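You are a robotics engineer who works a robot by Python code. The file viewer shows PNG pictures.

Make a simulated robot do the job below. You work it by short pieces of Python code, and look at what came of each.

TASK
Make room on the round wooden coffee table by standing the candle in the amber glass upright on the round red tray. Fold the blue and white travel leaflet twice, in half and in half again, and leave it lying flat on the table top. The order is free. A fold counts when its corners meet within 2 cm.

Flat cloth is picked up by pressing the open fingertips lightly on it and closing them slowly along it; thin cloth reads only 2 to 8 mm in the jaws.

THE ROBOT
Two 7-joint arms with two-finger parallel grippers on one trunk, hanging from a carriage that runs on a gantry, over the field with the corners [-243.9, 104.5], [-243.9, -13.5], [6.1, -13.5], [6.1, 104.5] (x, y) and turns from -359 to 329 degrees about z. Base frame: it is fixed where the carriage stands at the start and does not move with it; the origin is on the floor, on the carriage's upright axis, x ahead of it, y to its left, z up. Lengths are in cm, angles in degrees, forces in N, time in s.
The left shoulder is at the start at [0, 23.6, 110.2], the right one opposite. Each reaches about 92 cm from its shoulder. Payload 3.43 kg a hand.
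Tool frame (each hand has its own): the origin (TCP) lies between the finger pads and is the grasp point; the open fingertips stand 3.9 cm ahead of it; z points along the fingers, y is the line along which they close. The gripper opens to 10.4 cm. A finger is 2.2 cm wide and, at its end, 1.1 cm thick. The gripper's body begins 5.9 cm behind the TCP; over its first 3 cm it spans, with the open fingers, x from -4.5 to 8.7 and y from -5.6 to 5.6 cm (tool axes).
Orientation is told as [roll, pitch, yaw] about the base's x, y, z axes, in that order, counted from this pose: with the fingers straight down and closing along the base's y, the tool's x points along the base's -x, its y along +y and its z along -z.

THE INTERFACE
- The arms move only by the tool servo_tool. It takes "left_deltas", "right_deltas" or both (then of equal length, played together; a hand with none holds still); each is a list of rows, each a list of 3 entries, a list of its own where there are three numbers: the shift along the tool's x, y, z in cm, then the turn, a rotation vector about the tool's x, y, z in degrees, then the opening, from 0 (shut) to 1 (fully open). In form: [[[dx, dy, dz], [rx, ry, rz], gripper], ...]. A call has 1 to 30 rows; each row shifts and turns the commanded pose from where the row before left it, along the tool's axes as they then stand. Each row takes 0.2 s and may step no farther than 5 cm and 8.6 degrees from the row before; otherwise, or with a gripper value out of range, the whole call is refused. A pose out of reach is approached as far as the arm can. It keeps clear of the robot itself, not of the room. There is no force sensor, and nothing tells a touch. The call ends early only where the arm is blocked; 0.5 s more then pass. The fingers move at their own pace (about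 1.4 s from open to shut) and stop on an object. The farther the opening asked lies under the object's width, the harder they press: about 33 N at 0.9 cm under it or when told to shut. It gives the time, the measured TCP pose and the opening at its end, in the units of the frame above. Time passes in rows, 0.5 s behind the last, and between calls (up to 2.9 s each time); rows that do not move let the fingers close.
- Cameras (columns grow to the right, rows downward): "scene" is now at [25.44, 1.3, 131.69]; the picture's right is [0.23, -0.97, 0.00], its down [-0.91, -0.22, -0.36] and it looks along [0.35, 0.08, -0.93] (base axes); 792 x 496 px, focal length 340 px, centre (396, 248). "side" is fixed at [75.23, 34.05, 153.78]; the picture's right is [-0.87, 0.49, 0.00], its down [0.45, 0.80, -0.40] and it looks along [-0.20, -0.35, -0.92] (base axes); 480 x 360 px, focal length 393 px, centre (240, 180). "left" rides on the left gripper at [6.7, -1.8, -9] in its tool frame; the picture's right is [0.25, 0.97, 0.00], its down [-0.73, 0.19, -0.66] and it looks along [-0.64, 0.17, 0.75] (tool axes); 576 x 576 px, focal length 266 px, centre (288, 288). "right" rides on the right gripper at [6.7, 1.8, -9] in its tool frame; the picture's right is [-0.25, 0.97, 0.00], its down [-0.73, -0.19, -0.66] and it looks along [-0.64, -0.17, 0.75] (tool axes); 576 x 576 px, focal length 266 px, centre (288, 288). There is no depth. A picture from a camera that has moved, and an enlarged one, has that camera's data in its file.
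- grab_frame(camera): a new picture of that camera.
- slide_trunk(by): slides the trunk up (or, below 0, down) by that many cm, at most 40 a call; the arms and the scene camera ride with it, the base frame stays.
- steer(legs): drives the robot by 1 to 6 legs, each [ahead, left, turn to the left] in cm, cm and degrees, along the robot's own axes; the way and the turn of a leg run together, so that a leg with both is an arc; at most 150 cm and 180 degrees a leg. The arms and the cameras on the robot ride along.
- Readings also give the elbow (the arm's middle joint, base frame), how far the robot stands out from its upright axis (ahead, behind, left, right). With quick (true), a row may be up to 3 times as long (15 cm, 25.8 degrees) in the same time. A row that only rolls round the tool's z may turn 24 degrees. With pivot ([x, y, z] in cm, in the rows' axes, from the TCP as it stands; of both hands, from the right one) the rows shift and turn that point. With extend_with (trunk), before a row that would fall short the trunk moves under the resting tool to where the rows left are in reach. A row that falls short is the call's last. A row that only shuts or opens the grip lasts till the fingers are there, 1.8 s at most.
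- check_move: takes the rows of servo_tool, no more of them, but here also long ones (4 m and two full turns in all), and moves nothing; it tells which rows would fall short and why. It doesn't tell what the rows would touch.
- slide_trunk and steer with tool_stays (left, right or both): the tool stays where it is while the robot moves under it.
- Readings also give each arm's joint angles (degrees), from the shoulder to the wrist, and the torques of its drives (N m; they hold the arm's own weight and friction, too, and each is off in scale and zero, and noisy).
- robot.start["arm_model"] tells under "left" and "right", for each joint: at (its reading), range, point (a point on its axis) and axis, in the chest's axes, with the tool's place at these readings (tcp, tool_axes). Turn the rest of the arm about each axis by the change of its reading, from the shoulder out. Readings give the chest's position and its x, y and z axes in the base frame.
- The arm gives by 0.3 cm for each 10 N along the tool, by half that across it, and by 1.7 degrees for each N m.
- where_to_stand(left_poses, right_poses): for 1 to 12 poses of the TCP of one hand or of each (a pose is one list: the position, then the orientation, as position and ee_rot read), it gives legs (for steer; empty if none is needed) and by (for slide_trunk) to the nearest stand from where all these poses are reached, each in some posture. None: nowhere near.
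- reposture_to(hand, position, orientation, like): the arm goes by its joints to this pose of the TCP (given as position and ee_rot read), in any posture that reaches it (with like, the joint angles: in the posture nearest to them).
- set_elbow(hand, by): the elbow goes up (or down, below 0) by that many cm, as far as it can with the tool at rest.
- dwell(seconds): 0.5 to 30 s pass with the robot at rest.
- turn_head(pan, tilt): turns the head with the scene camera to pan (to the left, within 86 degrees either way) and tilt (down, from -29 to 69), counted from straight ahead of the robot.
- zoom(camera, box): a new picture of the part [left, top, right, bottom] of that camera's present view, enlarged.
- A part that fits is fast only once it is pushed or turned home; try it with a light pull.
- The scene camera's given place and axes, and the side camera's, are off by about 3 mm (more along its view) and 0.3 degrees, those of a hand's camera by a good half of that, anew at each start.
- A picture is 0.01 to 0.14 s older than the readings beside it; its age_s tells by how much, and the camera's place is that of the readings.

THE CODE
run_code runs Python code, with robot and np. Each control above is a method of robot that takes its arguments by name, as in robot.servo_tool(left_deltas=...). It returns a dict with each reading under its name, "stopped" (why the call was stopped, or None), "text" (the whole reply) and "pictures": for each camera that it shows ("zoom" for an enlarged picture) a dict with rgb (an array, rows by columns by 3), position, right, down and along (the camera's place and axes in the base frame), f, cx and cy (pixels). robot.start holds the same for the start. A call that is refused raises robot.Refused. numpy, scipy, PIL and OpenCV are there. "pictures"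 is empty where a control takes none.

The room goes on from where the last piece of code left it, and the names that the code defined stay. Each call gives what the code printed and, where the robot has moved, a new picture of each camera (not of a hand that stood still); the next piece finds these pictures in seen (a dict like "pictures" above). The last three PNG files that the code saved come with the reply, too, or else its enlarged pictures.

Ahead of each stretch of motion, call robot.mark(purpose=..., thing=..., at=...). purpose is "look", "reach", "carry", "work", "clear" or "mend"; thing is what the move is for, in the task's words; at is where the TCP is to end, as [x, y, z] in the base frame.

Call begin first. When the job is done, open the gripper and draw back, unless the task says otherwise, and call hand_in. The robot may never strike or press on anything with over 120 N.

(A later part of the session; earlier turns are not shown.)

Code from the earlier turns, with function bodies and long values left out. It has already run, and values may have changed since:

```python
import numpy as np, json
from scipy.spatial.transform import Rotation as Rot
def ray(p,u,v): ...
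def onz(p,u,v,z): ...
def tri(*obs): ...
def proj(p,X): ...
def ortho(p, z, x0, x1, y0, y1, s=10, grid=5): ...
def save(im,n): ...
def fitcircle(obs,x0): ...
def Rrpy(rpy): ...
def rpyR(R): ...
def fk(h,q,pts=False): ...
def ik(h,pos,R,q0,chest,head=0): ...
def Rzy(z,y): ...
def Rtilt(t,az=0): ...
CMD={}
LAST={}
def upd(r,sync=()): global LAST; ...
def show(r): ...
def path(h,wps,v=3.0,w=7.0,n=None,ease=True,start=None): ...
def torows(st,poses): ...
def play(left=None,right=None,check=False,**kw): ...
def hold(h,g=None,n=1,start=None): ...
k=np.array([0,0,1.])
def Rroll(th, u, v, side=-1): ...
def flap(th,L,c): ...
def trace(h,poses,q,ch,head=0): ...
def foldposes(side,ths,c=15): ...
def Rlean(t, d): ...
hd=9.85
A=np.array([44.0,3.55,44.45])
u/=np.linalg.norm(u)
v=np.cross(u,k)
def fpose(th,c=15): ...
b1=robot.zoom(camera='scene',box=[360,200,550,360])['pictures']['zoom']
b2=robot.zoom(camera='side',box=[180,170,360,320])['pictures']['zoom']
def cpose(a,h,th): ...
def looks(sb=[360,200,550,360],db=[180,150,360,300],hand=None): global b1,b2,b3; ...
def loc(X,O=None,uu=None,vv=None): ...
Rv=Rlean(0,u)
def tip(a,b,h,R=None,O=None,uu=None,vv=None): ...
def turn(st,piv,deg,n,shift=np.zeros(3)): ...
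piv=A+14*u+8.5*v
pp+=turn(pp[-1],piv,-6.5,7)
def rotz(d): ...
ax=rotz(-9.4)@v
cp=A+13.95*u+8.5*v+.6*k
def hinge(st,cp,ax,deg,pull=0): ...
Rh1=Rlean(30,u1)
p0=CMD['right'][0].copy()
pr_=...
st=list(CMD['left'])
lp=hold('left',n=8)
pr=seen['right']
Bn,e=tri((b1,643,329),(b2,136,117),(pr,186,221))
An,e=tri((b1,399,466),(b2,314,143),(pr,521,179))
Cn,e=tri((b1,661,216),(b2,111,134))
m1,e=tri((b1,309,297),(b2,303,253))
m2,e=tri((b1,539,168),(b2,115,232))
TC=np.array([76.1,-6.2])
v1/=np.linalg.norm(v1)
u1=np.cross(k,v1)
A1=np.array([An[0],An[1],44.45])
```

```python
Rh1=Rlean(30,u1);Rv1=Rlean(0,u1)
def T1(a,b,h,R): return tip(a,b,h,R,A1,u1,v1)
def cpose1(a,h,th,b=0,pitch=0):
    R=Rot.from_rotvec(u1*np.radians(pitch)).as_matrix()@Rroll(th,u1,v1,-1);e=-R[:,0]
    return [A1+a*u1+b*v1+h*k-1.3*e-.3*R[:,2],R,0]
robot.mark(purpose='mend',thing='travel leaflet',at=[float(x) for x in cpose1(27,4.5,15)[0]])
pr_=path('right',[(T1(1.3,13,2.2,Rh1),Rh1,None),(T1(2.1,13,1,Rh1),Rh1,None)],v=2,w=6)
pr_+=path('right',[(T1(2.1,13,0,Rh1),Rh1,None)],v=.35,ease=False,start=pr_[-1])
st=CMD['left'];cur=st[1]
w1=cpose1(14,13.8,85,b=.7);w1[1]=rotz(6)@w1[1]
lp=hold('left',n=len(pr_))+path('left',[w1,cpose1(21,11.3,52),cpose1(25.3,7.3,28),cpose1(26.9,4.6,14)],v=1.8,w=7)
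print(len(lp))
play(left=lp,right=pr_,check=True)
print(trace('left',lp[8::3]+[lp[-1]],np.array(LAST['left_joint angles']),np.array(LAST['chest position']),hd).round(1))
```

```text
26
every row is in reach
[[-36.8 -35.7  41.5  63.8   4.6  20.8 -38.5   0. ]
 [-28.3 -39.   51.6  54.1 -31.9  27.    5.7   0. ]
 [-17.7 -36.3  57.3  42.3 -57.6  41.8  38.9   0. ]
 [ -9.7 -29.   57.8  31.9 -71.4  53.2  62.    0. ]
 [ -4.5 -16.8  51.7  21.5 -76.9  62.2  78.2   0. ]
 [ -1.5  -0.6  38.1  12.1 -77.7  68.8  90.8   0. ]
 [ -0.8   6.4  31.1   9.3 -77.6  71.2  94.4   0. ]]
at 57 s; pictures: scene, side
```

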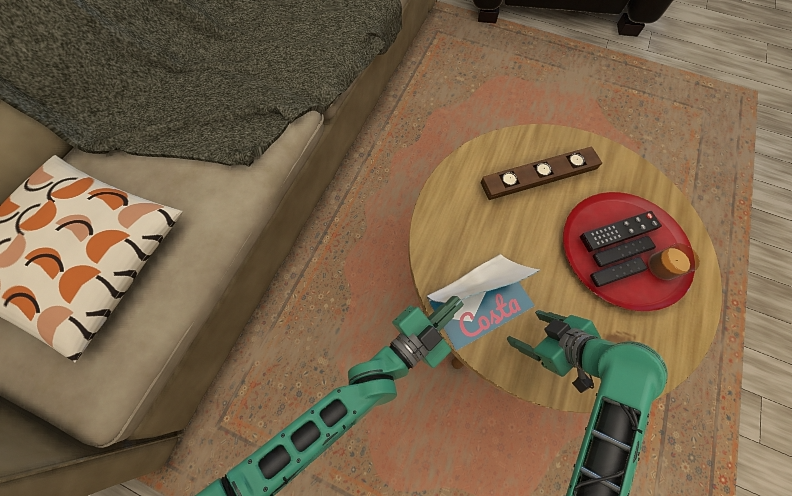

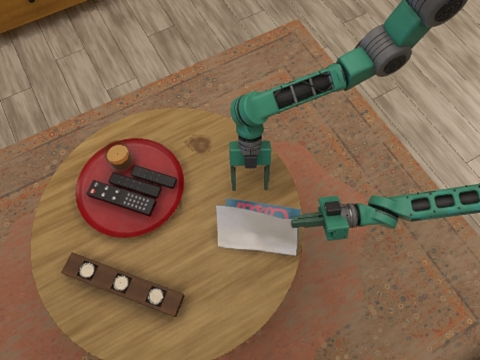

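```python
r=play(left=lp,right=pr_)
looks(db=[180,160,360,320])
```

```text
stopped None t 62.4
left [56.2, 29.74, 48.59] [-89.8, -14.3, 51.6] open 0.13 err [-0.26 -0.12 -0.15] q [-1.0, 3.4, 31.5, 14.0, -77.8, 69.4, 96.7] tau [0.71, 14.28, 12.01, 7.07, 0.77, 0.83, -0.08]
right [51.1, 1.68, 48.7] [-0.2, -30.4, 51.3] open 8.03 err [0.1  0.05 0.47] q [5.5, -29.4, 38.9, 75.6, 45.7, -77.1, -31.6] tau [0.41, 5.61, 9.99, 5.78, -0.31, -0.01, 0.1]
chest [4.78, 13.76, 103.53]
at 62 s; pictures: scene, right, left, side, s.png, d.png
```

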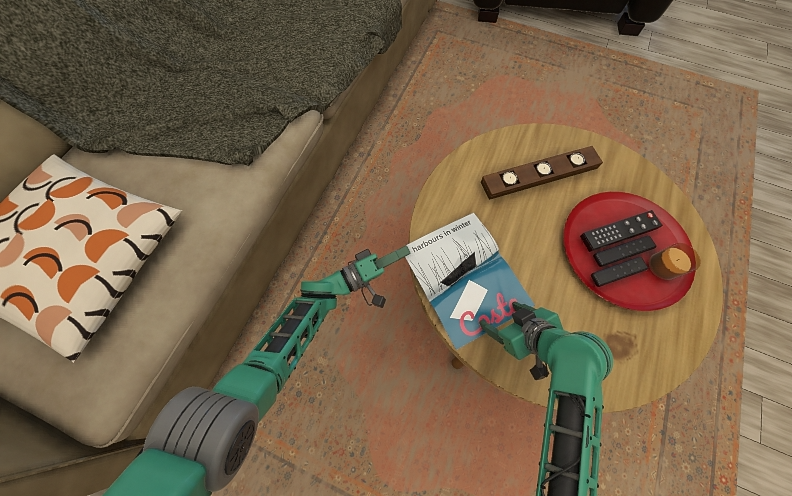

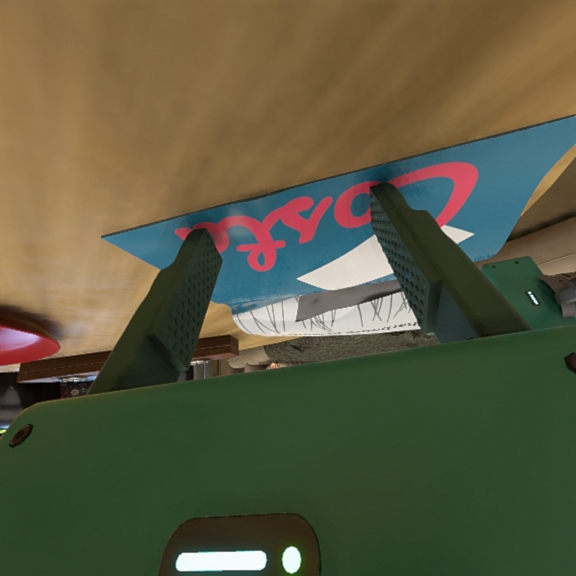

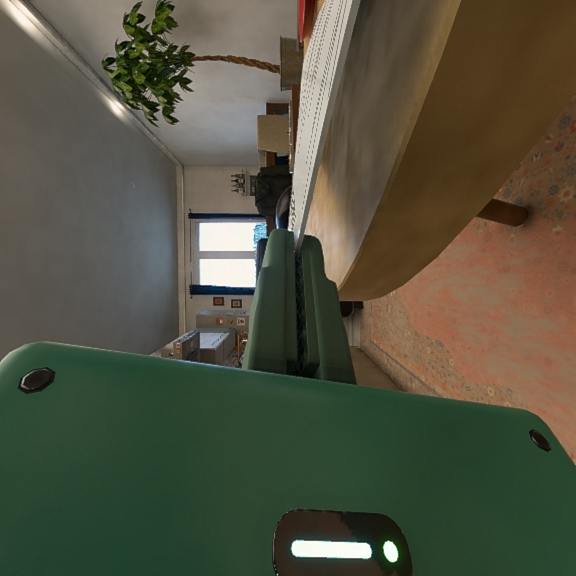

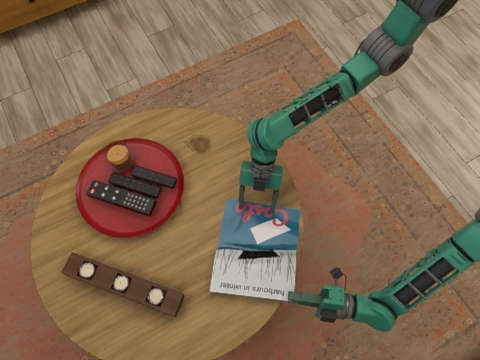

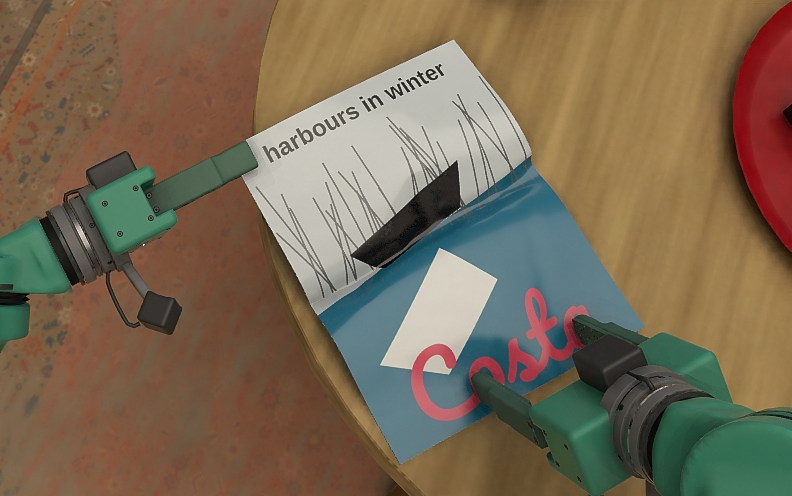

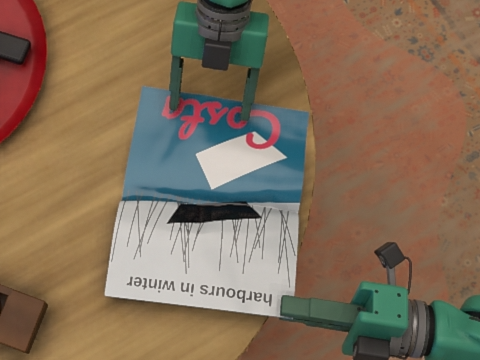

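```python
L_=lambda X:loc(X,A1,u1,v1)
for n,o in dict(A=((b1,399,464),(b2,307,112)),M1=((b1,319,316),(b2,300,203)),M2=((b1,531,162),(b2,122,199)),C=((b1,455,40),(b2,105,295)),B=((b2,142,86),(seen['right'],101,237))).items():
    c,e=tri(*o);print(n,L_(c),e)
c1=robot.zoom(camera='scene',box=[415,235,515,315])
c2=robot.zoom(camera='side',box=[205,215,305,285])
c3=robot.zoom(camera='right',box=[200,220,440,370])
```

```text
A [ 0.02  0.36 -0.64] [0.04, 0.04]
M1 [12.36  0.34  0.42] [0.24, 0.24]
M2 [15.24 22.3  -0.26] [0.12, 0.12]
C [27.2  22.18  1.1 ] [0.22, 0.22]
B [ 0.04 22.39  0.24] [0.17, 0.17]
at 62 s; pictures: 099_zoom.png, 100_zoom.png, 101_zoom.png
```

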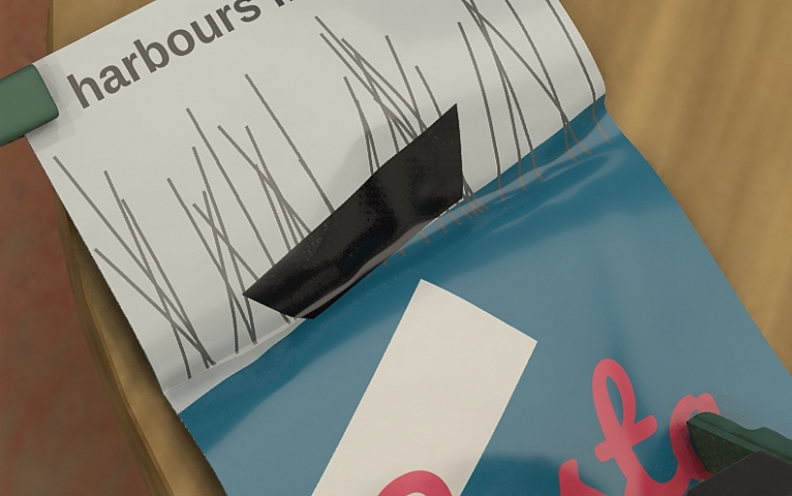

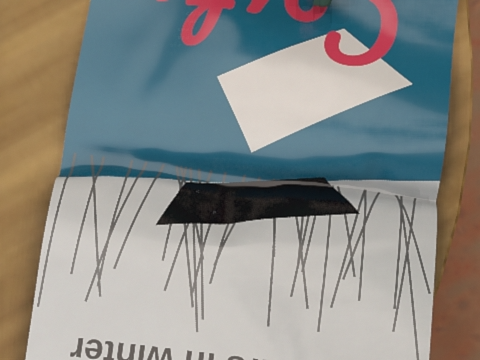

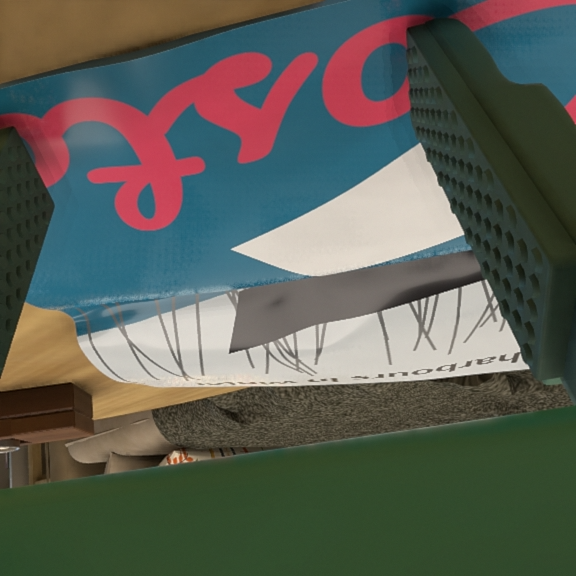

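```python
Rv1s=rotz(3)@Rv1
def dab(a,b,R,T,up=2.2,depth=-.6,start=None,via=(),g=1,v=2.2):
    pp=path('right',list(via)+[(T(a,b,up,R),R,g),(T(a,b,.7,R),R,g)],v=v,start=start)
    pp+=path('right',[(T(a,b,depth,R),R,g)],v=.45,ease=False,start=pp[-1])
    return pp+[pp[-1]]
robot.mark(purpose='mend',thing='travel leaflet',at=[float(x) for x in T1(14.2,14,0,Rv1s)])
p0=CMD['right'][0].copy()
pp=dab(14.2,14,Rv1s,T1,up=2.5,via=[(p0+2*k,None,None),(T1(8,13.5,3.5,Rlean(12,u1)),Rlean(12,u1),.95)])
r=play(right=pp)
looks(db=[180,160,360,320])
```

```text
stopped None t 65.6
left [56.22, 29.71, 48.58] [-90.1, -13.9, 51.8] open 0.13 err [-0.24 -0.15 -0.16] q [-1.1, 3.8, 30.9, 13.8, -77.5, 69.7, 96.6] tau [0.75, 14.95, 11.33, 6.53, 0.74, 0.94, 0.02]
right [60.83, 12.09, 48.99] [0.0, -0.3, 54.6] open 10.3 err [0.3  0.08 0.84] q [-12.6, 18.6, 29.1, 33.1, 29.5, -96.7, -2.8] tau [0.68, 12.75, 9.75, 4.45, -0.23, 0.7, 0.28]
chest [4.79, 13.75, 103.56]
at 66 s; pictures: scene, right, side, s.png, d.png
```

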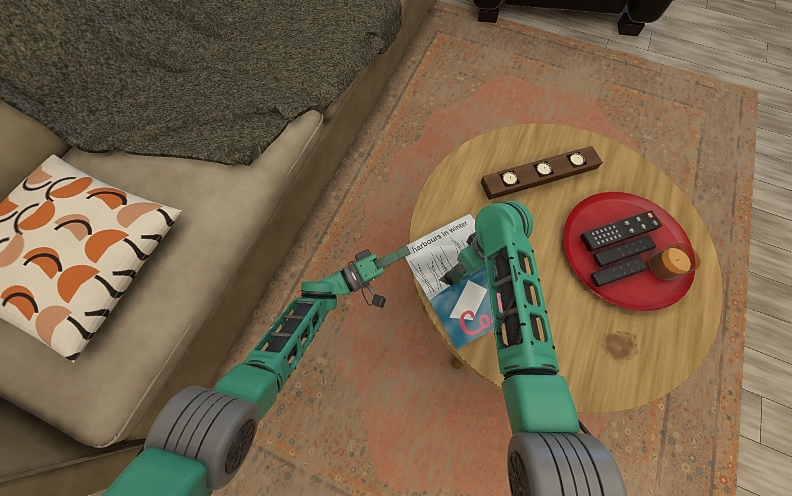

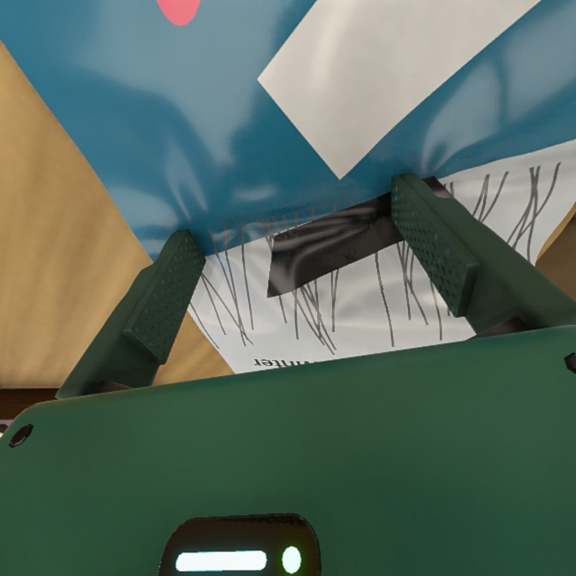

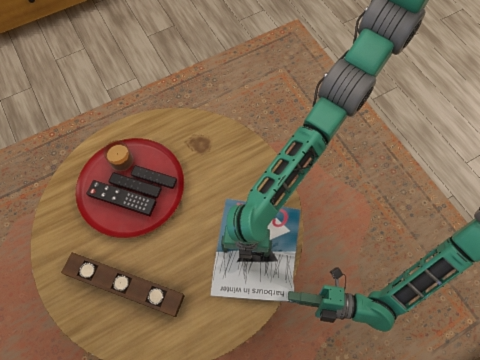

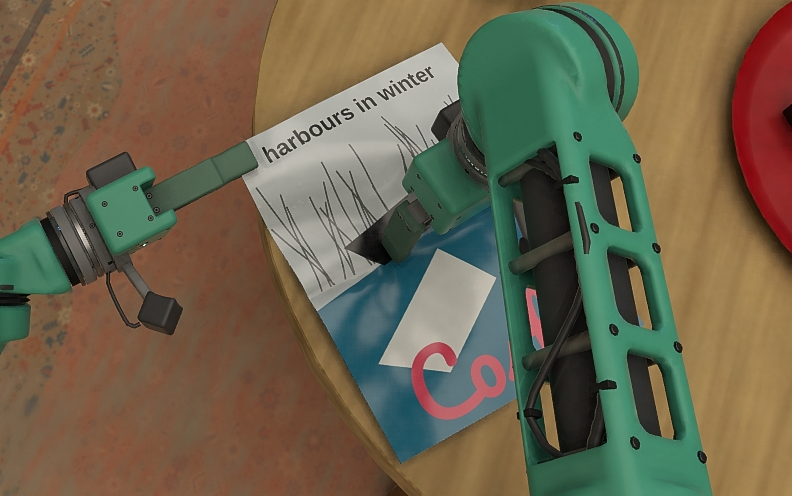

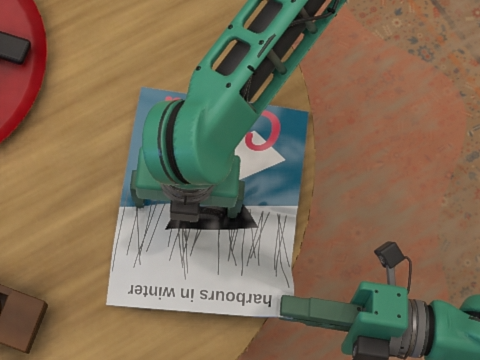

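```python
p0=CMD['right'][0].copy()
pp=dab(13.9,8.6,Rv1s,T1,up=1.6,via=[(p0+2*k,None,None)],v=1.8)
p1=pp[-1][0]
pp+=path('right',[(p1+2.2*k,None,None),(T1(7,11,3.5,Rlean(14,u1)),Rlean(14,u1),.85),(T1(2.0,13,1.8,Rh1),Rh1,.77)],v=2.3,start=pp[-1])
r=play(right=pp)
looks(db=[180,160,360,320])
```

```text
stopped None t 70.2
left [56.13, 29.74, 48.61] [-90.0, -13.9, 51.7] open 0.13 err [-0.33 -0.12 -0.13] q [-1.1, 3.7, 31.1, 13.8, -77.6, 69.7, 96.8] tau [0.2, 14.62, 11.97, 6.21, 0.89, 0.96, 0.04]
right [50.87, 1.6, 49.95] [0.2, -30.1, 51.0] open 7.98 err [-0.07  0.04 -0.08] q [5.6, -32.1, 42.9, 75.7, 46.0, -78.9, -30.1] tau [-0.05, 7.59, 14.14, 9.97, 0.46, 0.29, 0.2]
chest [4.73, 13.76, 103.53]
at 70 s; pictures: scene, right, side, s.png, d.png
```

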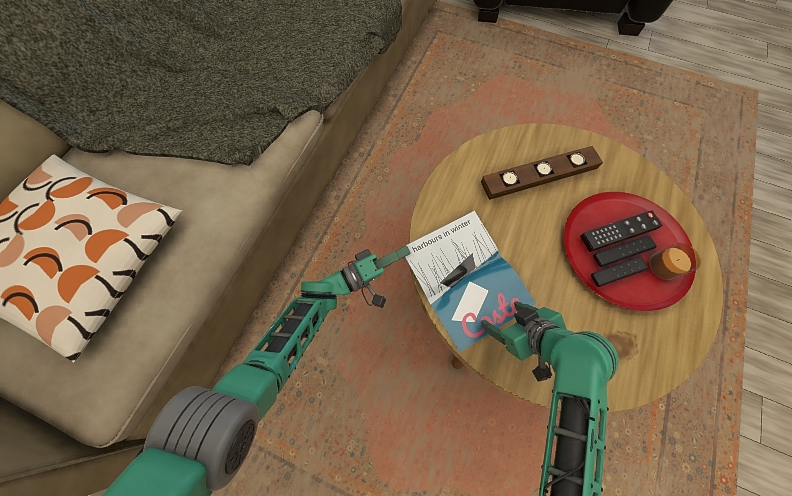

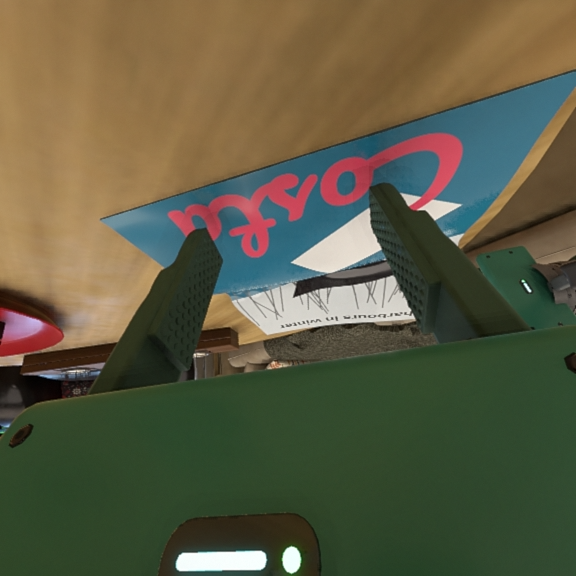

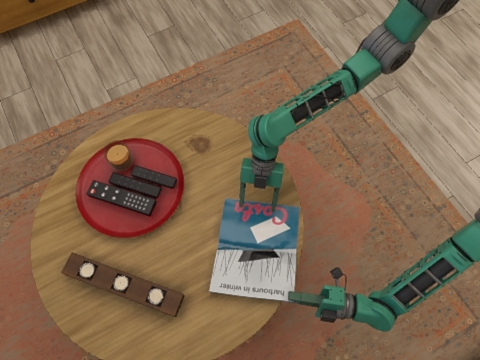

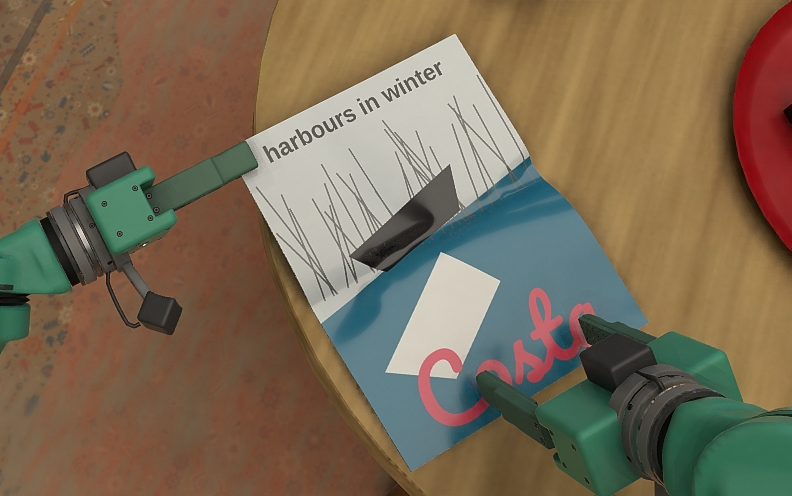

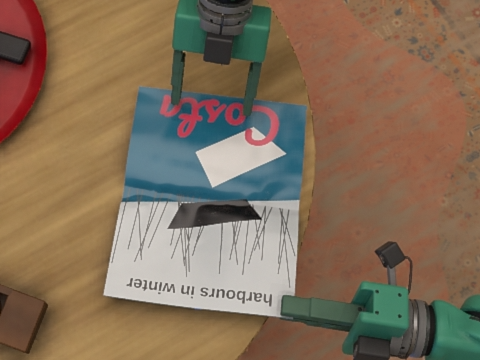

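```python
robot.mark(purpose='work',thing='travel leaflet',at=[float(x) for x in cpose1(3,4.5,180)[0]])
pr_=path('right',[(T1(1.8,13,1,Rh1),Rh1,.77)],v=.8,ease=False)
pr_+=path('right',[(T1(1.8,13,0,Rh1),Rh1,.77)],v=.35,ease=False,start=pr_[-1])
def f1(th,c=13,L=27.9,b=.3):
    a,h=flap(th,L,c);return cpose1(a-.2,h,th,b=b)
lp=hold('left',n=len(pr_))+path('left',[f1(35),f1(55),f1(78),f1(100)],v=2,w=7)
play(left=lp,right=pr_,check=True)
r=play(left=lp,right=pr_)
looks(db=[180,160,360,320])
```

```text
every row is in reach
stopped None t 75.0
left [49.0, 19.99, 59.05] [90.2, -80.1, -128.3] open 0.13 err [-0.14 -0.2  -0.2 ] q [-16.6, -36.7, 49.6, 56.9, -71.5, 42.8, 33.5] tau [0.26, 7.36, 12.0, 9.39, 0.66, 0.68, 0.03]
right [50.99, 1.36, 48.74] [0.0, -30.5, 51.0] open 7.93 err [ 0.18 -0.04  0.51] q [5.9, -31.0, 41.5, 74.1, 45.8, -76.6, -32.2] tau [0.07, 5.06, 9.91, 6.13, -0.16, 0.0, 0.14]
chest [4.78, 13.75, 103.53]
at 75 s; pictures: scene, right, left, side, s.png, d.png
```

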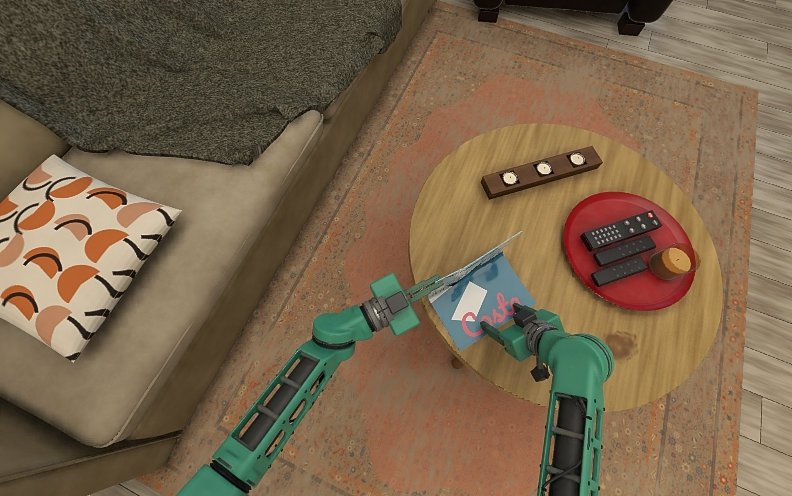

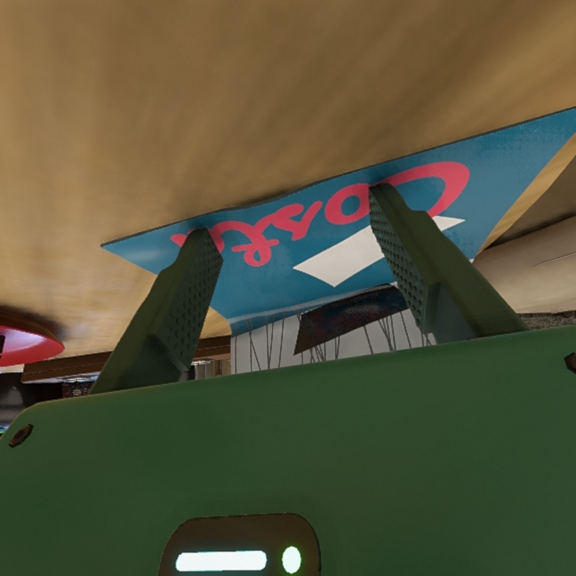

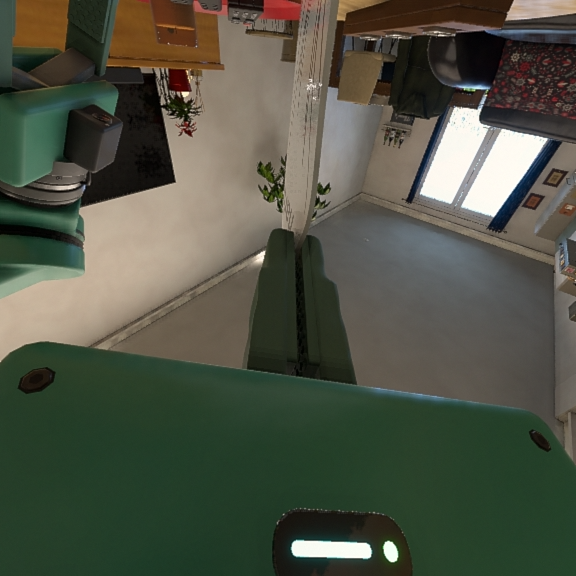

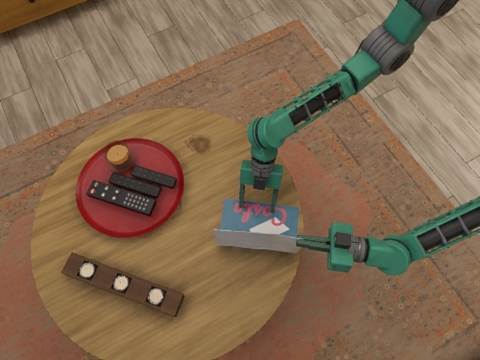

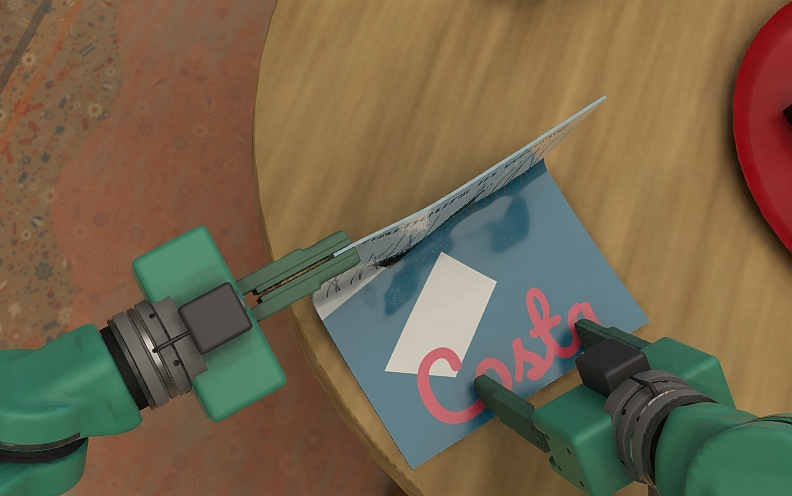

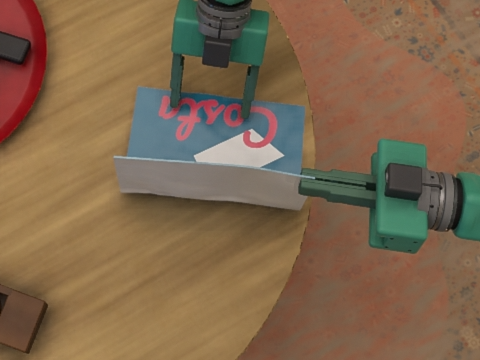

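```python
pr=seen['right']
Aa=[onz(b1,413,469,44.65),onz(b2,304,106,44.65)];Bb=[onz(b1,648,323,44.65),onz(b2,138,86,44.65),onz(pr,100,244,44.65)]
print([L_(x) for x in Aa],[L_(x) for x in Bb])
An=np.mean(Aa,0);Bn=np.mean(Bb[:2],0)
v1=Bn-An;v1[2]=0;v1/=np.linalg.norm(v1);u1=np.cross(k,v1);A1=np.array([An[0],An[1],44.45]);print(A1,np.degrees(np.arctan2(v1[1],v1[0])),np.linalg.norm(A1[:2]-TC))
Rh1=Rlean(30,u1);Rv1=Rlean(0,u1)
lp=path('left',[cpose1(8.3,14,128),cpose1(4.9,10.2,155),cpose1(3.5,6.5,174),cpose1(3.3,4.5,180)],v=1.6,w=6.5)
play(left=lp,check=True)
print(trace('left',lp[::2],np.array(LAST['left_joint angles']),np.array(LAST['chest position']),hd).round(1))
```

```text
[array([-0.78,  0.95,  0.2 ]), array([-0.41,  0.88,  0.2 ])] [array([-0.14, 22.63,  0.2 ]), array([ 0.23, 22.79,  0.2 ]), array([ 0.18, 23.16,  0.2 ])]
[41.07813267  8.57083404 44.45      ] -36.80648518577134 38.0093242427527
every row is in reach
[[-16.9 -36.9  49.4  57.4 -71.6  42.5  31.7   0. ]
 [-20.9 -36.9  45.8  60.8 -65.3  38.3  17.7   0. ]
 [-25.  -35.6  41.   63.7 -57.   34.6  -0.2   0. ]
 [-28.1 -33.5  36.3  65.1 -50.1  33.1 -18.3   0. ]
 [-30.7 -30.6  31.7  65.  -43.6  33.1 -37.    0. ]
 [-32.7 -27.3  27.4  63.6 -38.   34.3 -55.5   0. ]
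 [-34.1 -23.1  23.1  60.4 -33.8  37.2 -73.5   0. ]
 [-34.4 -20.   20.4  57.4 -32.5  39.8 -81.6   0. ]]
at 75 s; pictures: scene, side
```

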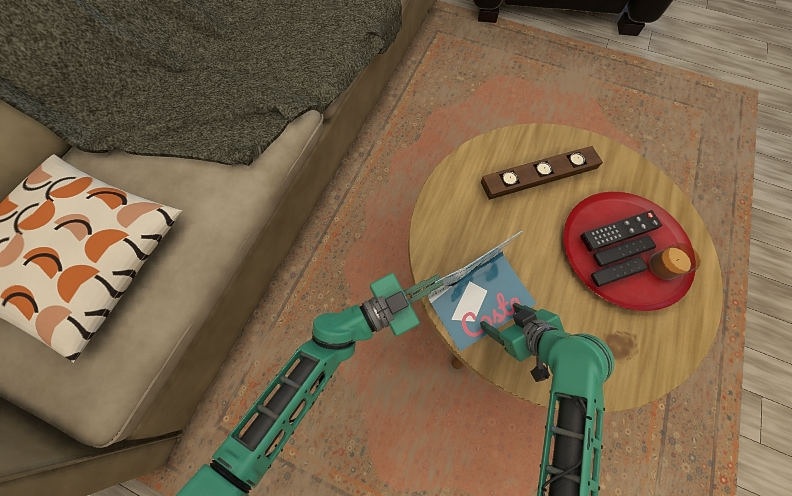

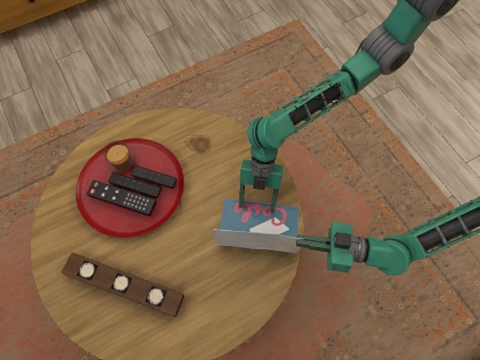

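```python
r=play(left=lp)
looks(db=[180,160,360,320],hand='right')
```

```text
stopped None t 78.9
left [43.4, 12.33, 48.76] [90.0, 0.1, -126.6] open 0.13 err [-0.19 -0.1  -0.19] q [-34.8, -18.9, 18.2, 58.4, -31.5, 39.6, -82.5] tau [0.53, 8.31, 9.96, 8.14, 0.26, 0.83, -0.07]
right [50.99, 1.35, 48.74] [0.0, -30.5, 51.0] open 7.93 err [ 0.18 -0.05  0.51] q [5.9, -31.0, 41.4, 74.1, 45.8, -76.6, -32.2] tau [0.75, 5.03, 9.87, 6.3, -0.3, -0.11, 0.14]
chest [4.78, 13.76, 103.53]
at 79 s; pictures: scene, left, side, r.png, s.png, d.png
```

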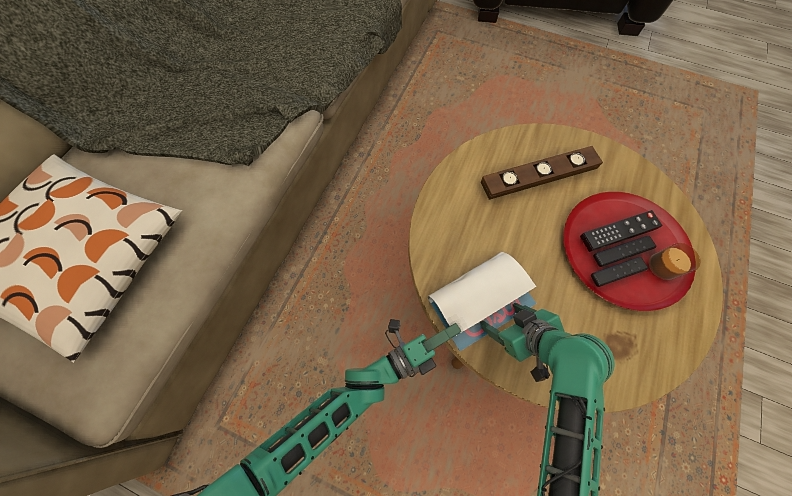

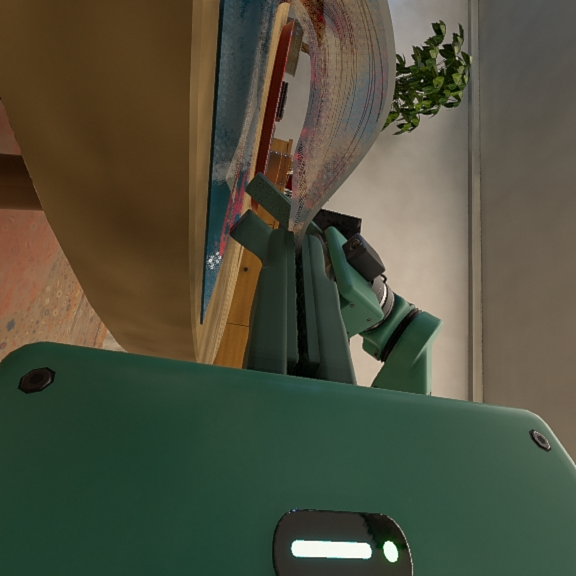

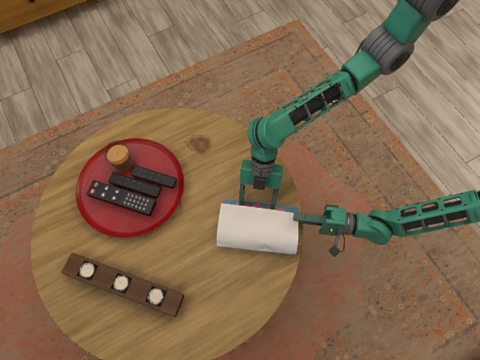

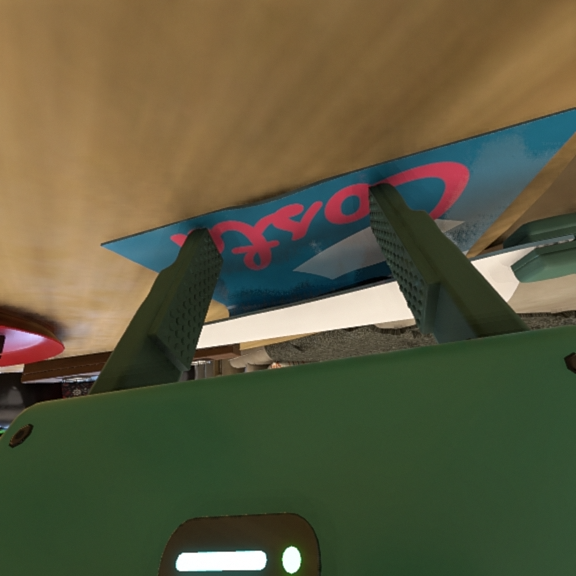

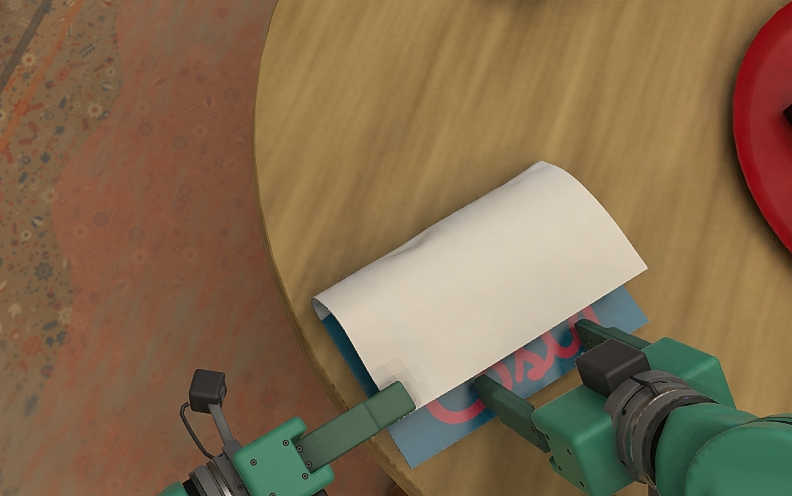

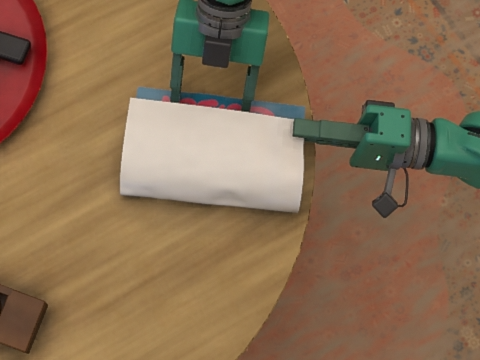

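```python
c,e=tri((b1,648,267),(b2,131,97));print('C',L_(c),e)
print('A',L_(onz(b1,413,469,44.65)),L_(onz(b2,304,106,44.65)))
camL=dict(position=np.array([6.7,-1.8,-9]),right=np.array([.2525,.9676,0]),down=np.array([-.7294,.1906,-.657]),along=np.array([-.6358,.1656,.7539]),f=266.2,cx=288,cy=288)
for x,y in [(372,158),(400,168),(411,200),(417,280),(449,295),(460,380),(497,575),(345,200),(350,400)]:
    o,d=ray(camL,180+x/2.88,180+y/2.88);t=(1.1-o[0])/d[0];print((o+t*d).round(2))
pl_=seen['left']
o,d=ray(pl_,202,324);t=-((o-A1)@v1)/(d@v1);print('A from left cam',L_(o+t*d))
o,d=ray(pl_,210,200);t=-((o-A1)@v1)/(d@v1);print('edge from left cam',L_(o+t*d))
```

```text
C [ 3.32 22.22  4.6 ] [0.1, 0.1]
A [-0.18  0.04  0.2 ] [ 0.19 -0.03  0.2 ]
[1.1  0.64 1.54]
[1.1  1.08 1.43]
[1.1  1.17 0.56]
[ 1.1   1.06 -1.35]
[ 1.1   1.47 -1.53]
[ 1.1   1.38 -3.04]
[ 1.1   1.36 -5.42]
[1.1  0.15 0.16]
[ 1.1   0.07 -3.64]
A from left cam [-0.51  0.    0.74]
edge from left cam [ 6.5 -0.   0.7]
at 79 s; pictures: none, as the robot has not moved
```

```python
c,e=tri((b1,408,394),(b2,294,127));print('finger tip',L_(c),e,'tcp',L_(LAST['left_position']))
ZT=45.05
robot.mark(purpose='work',thing='travel leaflet',at=[float(x) for x in T1(10.5,13,0,Rv1)])
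p0=CMD['right'][0].copy()
pr_=path('right',[(p0+1.2*k-.8*u1,None,.77),(T1(-2.2,13,5,Rlean(25,u1)),Rlean(25,u1),.8),(T1(1,13,8.5,Rlean(14,u1)),Rlean(14,u1),.95),(T1(7,13,8.5,Rv1),Rv1,1),(T1(10,13,6.8,Rv1),Rv1,1)],v=2.3)
lp=hold('left',n=4)+path('left',[cpose1(.35,2.7,180,pitch=9)],v=.7,w=2)
play(left=lp,right=pr_,check=True)
r=play(left=lp,right=pr_)
looks(db=[180,160,360,320])
```

```text
finger tip [4.5  1.62 4.3 ] [0.2, 0.2] tcp [ 4.4  -0.39  4.31]
every row is in reach
stopped None t 81.8
left [41.55, 9.95, 47.08] [80.9, 0.0, -126.5] open 0.13 err [-0.28 -0.12 -0.12] q [-41.1, -22.5, 20.9, 61.9, -20.7, 24.6, -83.5] tau [0.52, 7.08, 9.33, 8.5, 0.01, 0.91, 0.02]
right [57.52, 8.76, 55.76] [0.1, -0.1, 52.8] open 10.16 err [ 0.04 -0.03  0.01] q [-10.7, -0.8, 47.7, 45.8, 37.4, -113.4, 4.9] tau [0.61, 15.82, 17.39, 9.65, 0.04, -0.05, 0.14]
chest [4.77, 13.78, 103.53]
at 82 s; pictures: scene, right, left, side, s.png, d.png
```

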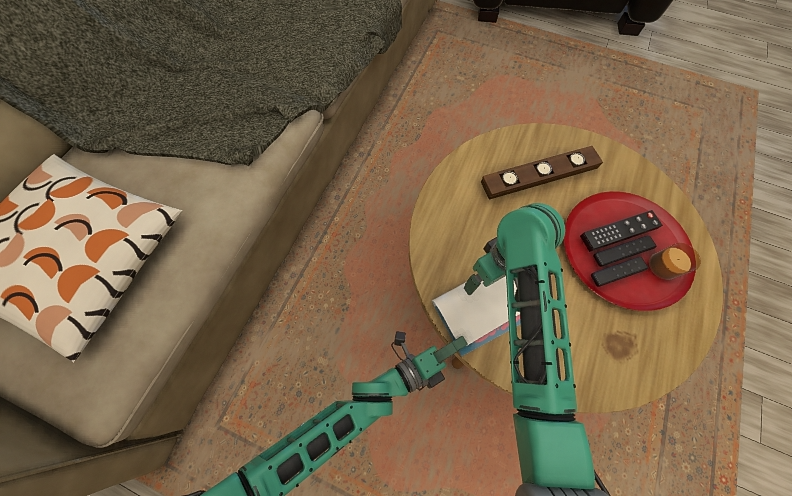

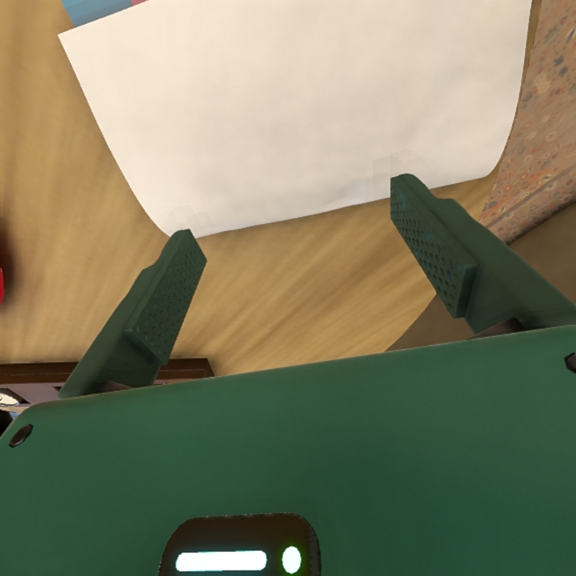

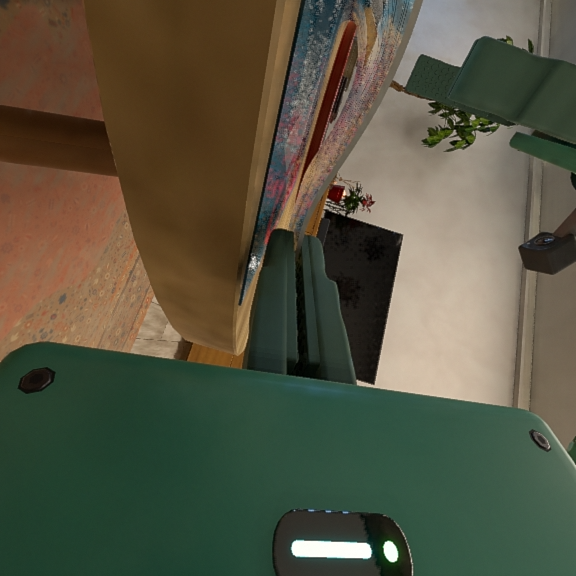

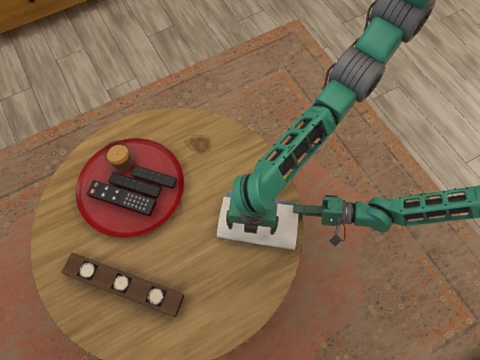

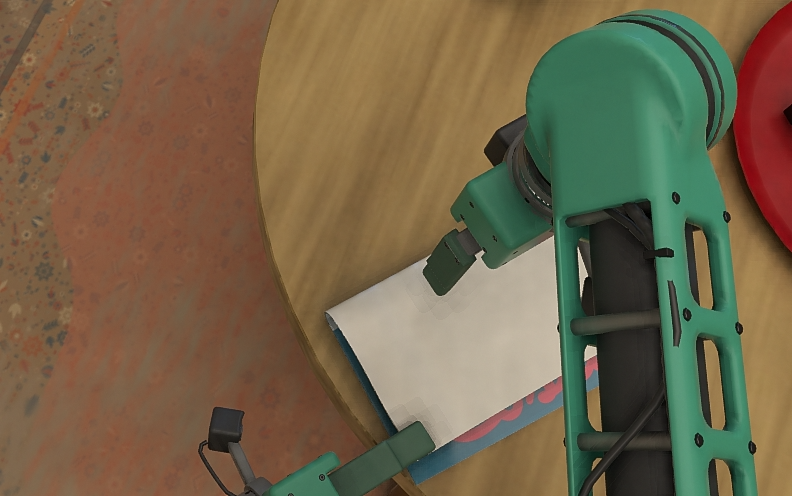

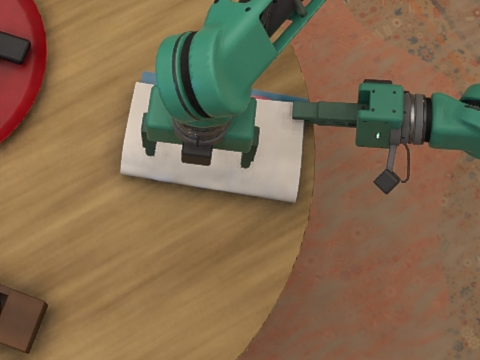

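```python
pr=seen['right']
c,e=tri((b2,135,83),(pr,58,35));print('C',L_(c),e, L_(onz(b2,135,83,45.5)))
print('A',L_(onz(b1,418,484,44.65)),'B',L_(onz(b2,143,71,44.65)),'blue edge',L_(onz(b2,300,96,44.65)),L_(onz(b1,598,385,44.65)))
print('M1',L_(tri((b1,326,313),(b2,297,201))[0]),'M2',L_(onz(b2,121,173,46)))
print('tcp',L_(LAST['left_position']))
c1=robot.zoom(camera='scene',box=[425,285,515,365])
c2=robot.zoom(camera='side',box=[210,180,310,260])
```

```text
C [-0.24 22.38  0.93] [0.33, 0.33] [ 0.13 22.26  1.05]
A [-1.24 -0.27  0.2 ] B [-2.01 21.53  0.2 ] blue edge [-1.14  0.59  0.2 ] [-2.04 15.46  0.2 ]
M1 [12.86  0.26  0.85] M2 [12.47 22.21  1.55]
tcp [ 1.39 -0.45  2.63]
at 82 s; pictures: 127_zoom.png, 128_zoom.png
```

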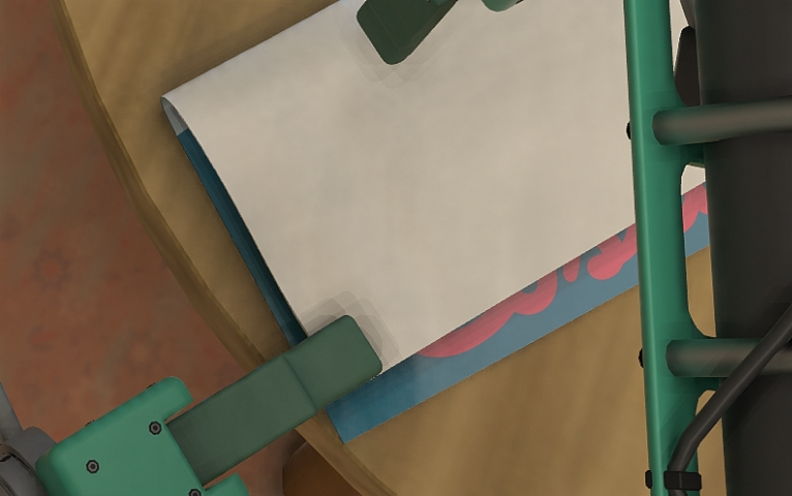

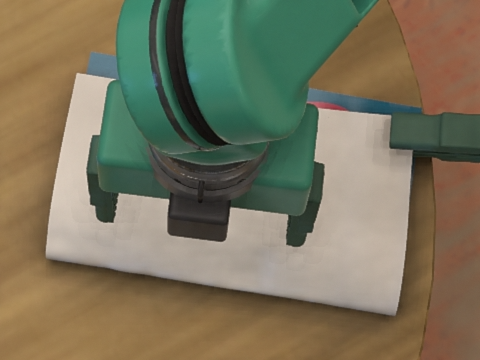

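```python
robot.mark(purpose='work',thing='travel leaflet',at=[float(x) for x in T1(-1,14.3,-.3,Rv1)])
pr_=path('right',[(T1(2,13.8,6.3,Rv1),Rv1,1),(T1(-3.8,14.3,3.5,Rv1),Rv1,1),(T1(-4,14.3,.5,Rv1),Rv1,1)],v=2.2)
pr_+=path('right',[(T1(-3.7,14.3,-.3,Rv1),Rv1,1),(T1(-1.1,14.3,-.3,Rv1),Rv1,1)],v=.45,ease=False,start=pr_[-1])
r=play(right=pr_)
looks(db=[180,160,360,320],hand='left')
```

```text
stopped None t 86.2
left [41.56, 9.68, 46.99] [81.0, -0.1, -126.5] open 0.13 err [-0.27 -0.39 -0.21] q [-41.1, -22.5, 20.9, 61.9, -20.8, 24.6, -83.5] tau [0.72, 7.99, 9.63, 8.48, -0.06, 0.97, -0.03]
right [51.65, -1.29, 48.84] [0.0, 0.7, 53.3] open 10.32 err [-0.22 -0.41  0.19] q [-1.3, -17.5, 47.6, 57.1, 33.3, -106.1, -8.4] tau [-2.04, 11.91, 13.39, 7.61, 1.05, 1.11, 0.01]
chest [4.7, 13.67, 103.55]
at 86 s; pictures: scene, right, side, r.png, s.png, d.png
```

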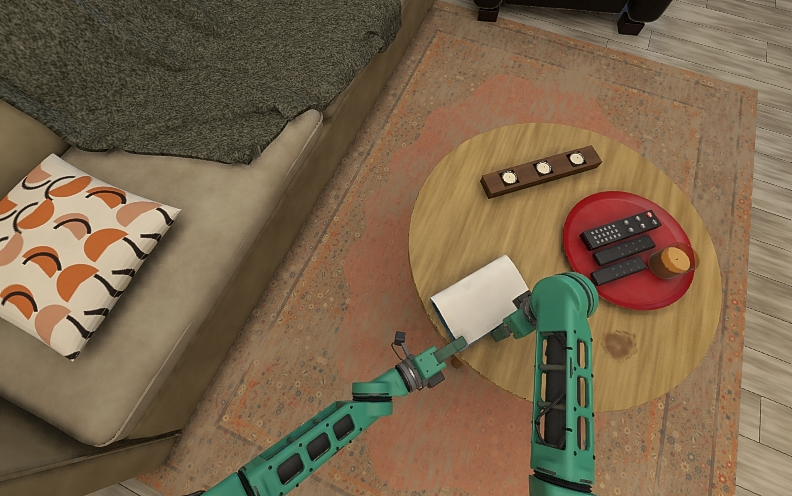

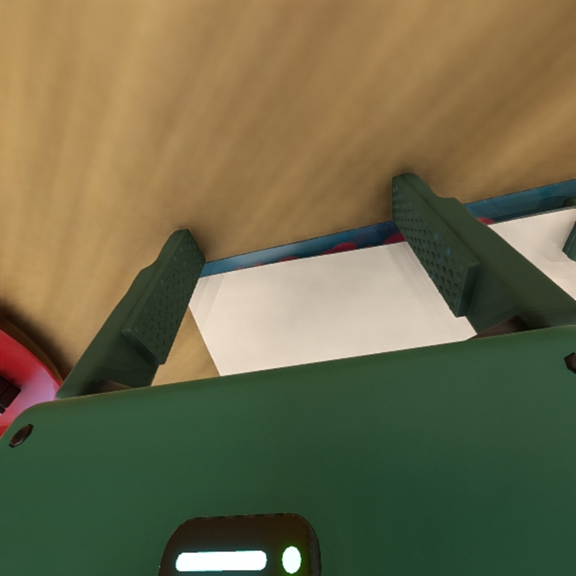

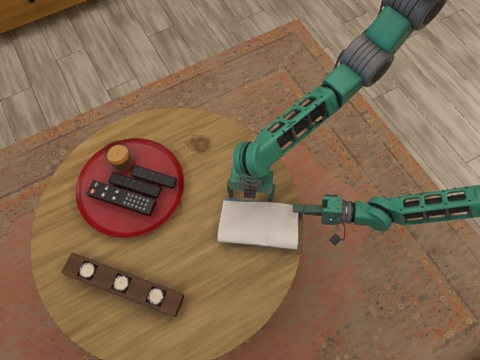

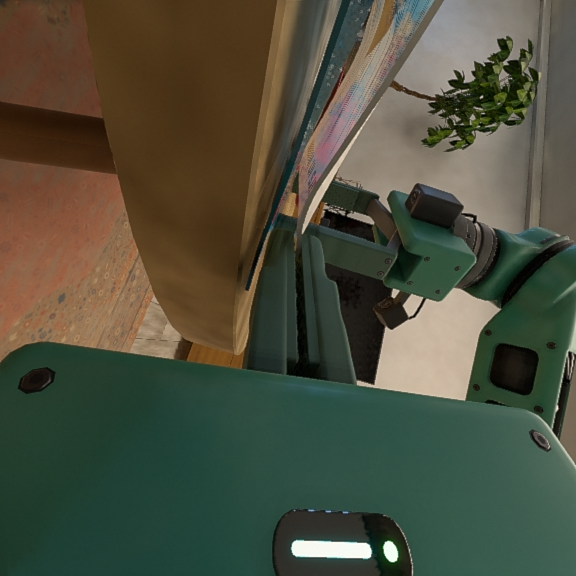

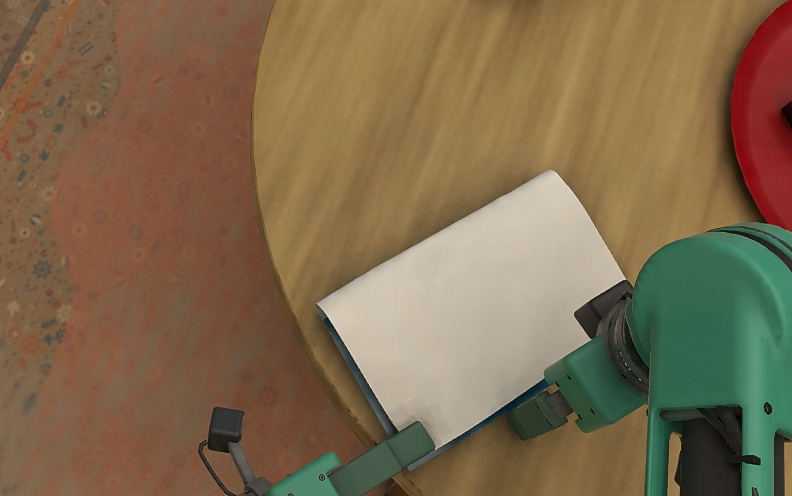

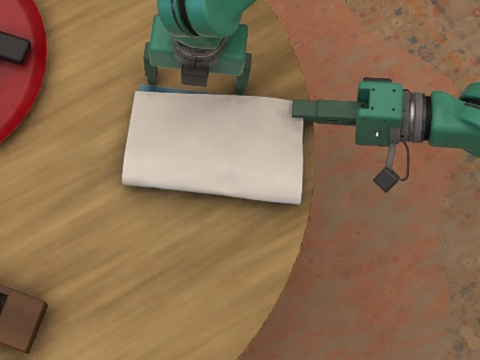

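```python
pr=seen['right']
print('right tcp',L_(LAST['right_position']),'left',L_(LAST['left_position']))
print('A',L_(onz(b1,413,471,44.7)),'B',L_(onz(b2,139,85,44.7)),'C',[L_(onz(b2,135,91,z)) for z in (45.5,46.5,47.5)])
print('blue edge',[L_(onz(pr,x,y,45.05)) for x,y in [(207,262),(300,241),(390,221),(470,203),(575,179)]])
print('white edge',[[L_(onz(pr,x,y,z)) for x,y in [(200,278),(300,259),(400,242),(500,222)]] for z in (46,47)])
print('M1',L_(tri((b1,316,304),(b2,301,204))[0]),'M2',L_(tri((b1,552,170),(b2,122,184))[0]))
print('white far edge',[L_(onz(pr,x,y,46.5)) for x,y in [(190,308),(218,374)]])
c1=robot.zoom(camera='scene',box=[425,285,515,365])
c2=robot.zoom(camera='side',box=[210,180,310,260])
c3=robot.zoom(camera='left',box=[200,0,500,300])
```

```text
right tcp [-1.56 14.37  4.39] left [ 1.18 -0.28  2.54]
A [-0.53 -0.03  0.25] B [ 0.05 21.77  0.25] C [array([ 1.24, 22.09,  1.05]), array([ 1.61, 22.  ,  2.05]), array([ 1.97, 21.91,  3.05])]
blue edge [array([-0.42, 19.62,  0.6 ]), array([-0.44, 13.94,  0.6 ]), array([-0.44,  9.06,  0.6 ]), array([-0.45,  5.13,  0.6 ]), array([-0.49,  0.5 ,  0.6 ])]
white edge [[array([-0.04, 20.  ,  1.55]), array([ 0.1 , 14.1 ,  1.55]), array([0.35, 8.82, 1.55]), array([0.4 , 4.07, 1.55])], [array([-0.7 , 19.39,  2.55]), array([-0.57, 13.98,  2.55]), array([-0.34,  9.14,  2.55]), array([-0.3 ,  4.79,  2.55])]]
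M1 [13.44 -0.16  1.83] M2 [13.49 22.15  1.06]
white far edge [array([ 1.62, 21.36,  2.05]), array([ 8.87, 22.75,  2.05])]
at 87 s; pictures: 134_zoom.png, 135_zoom.png, 136_zoom.png
```

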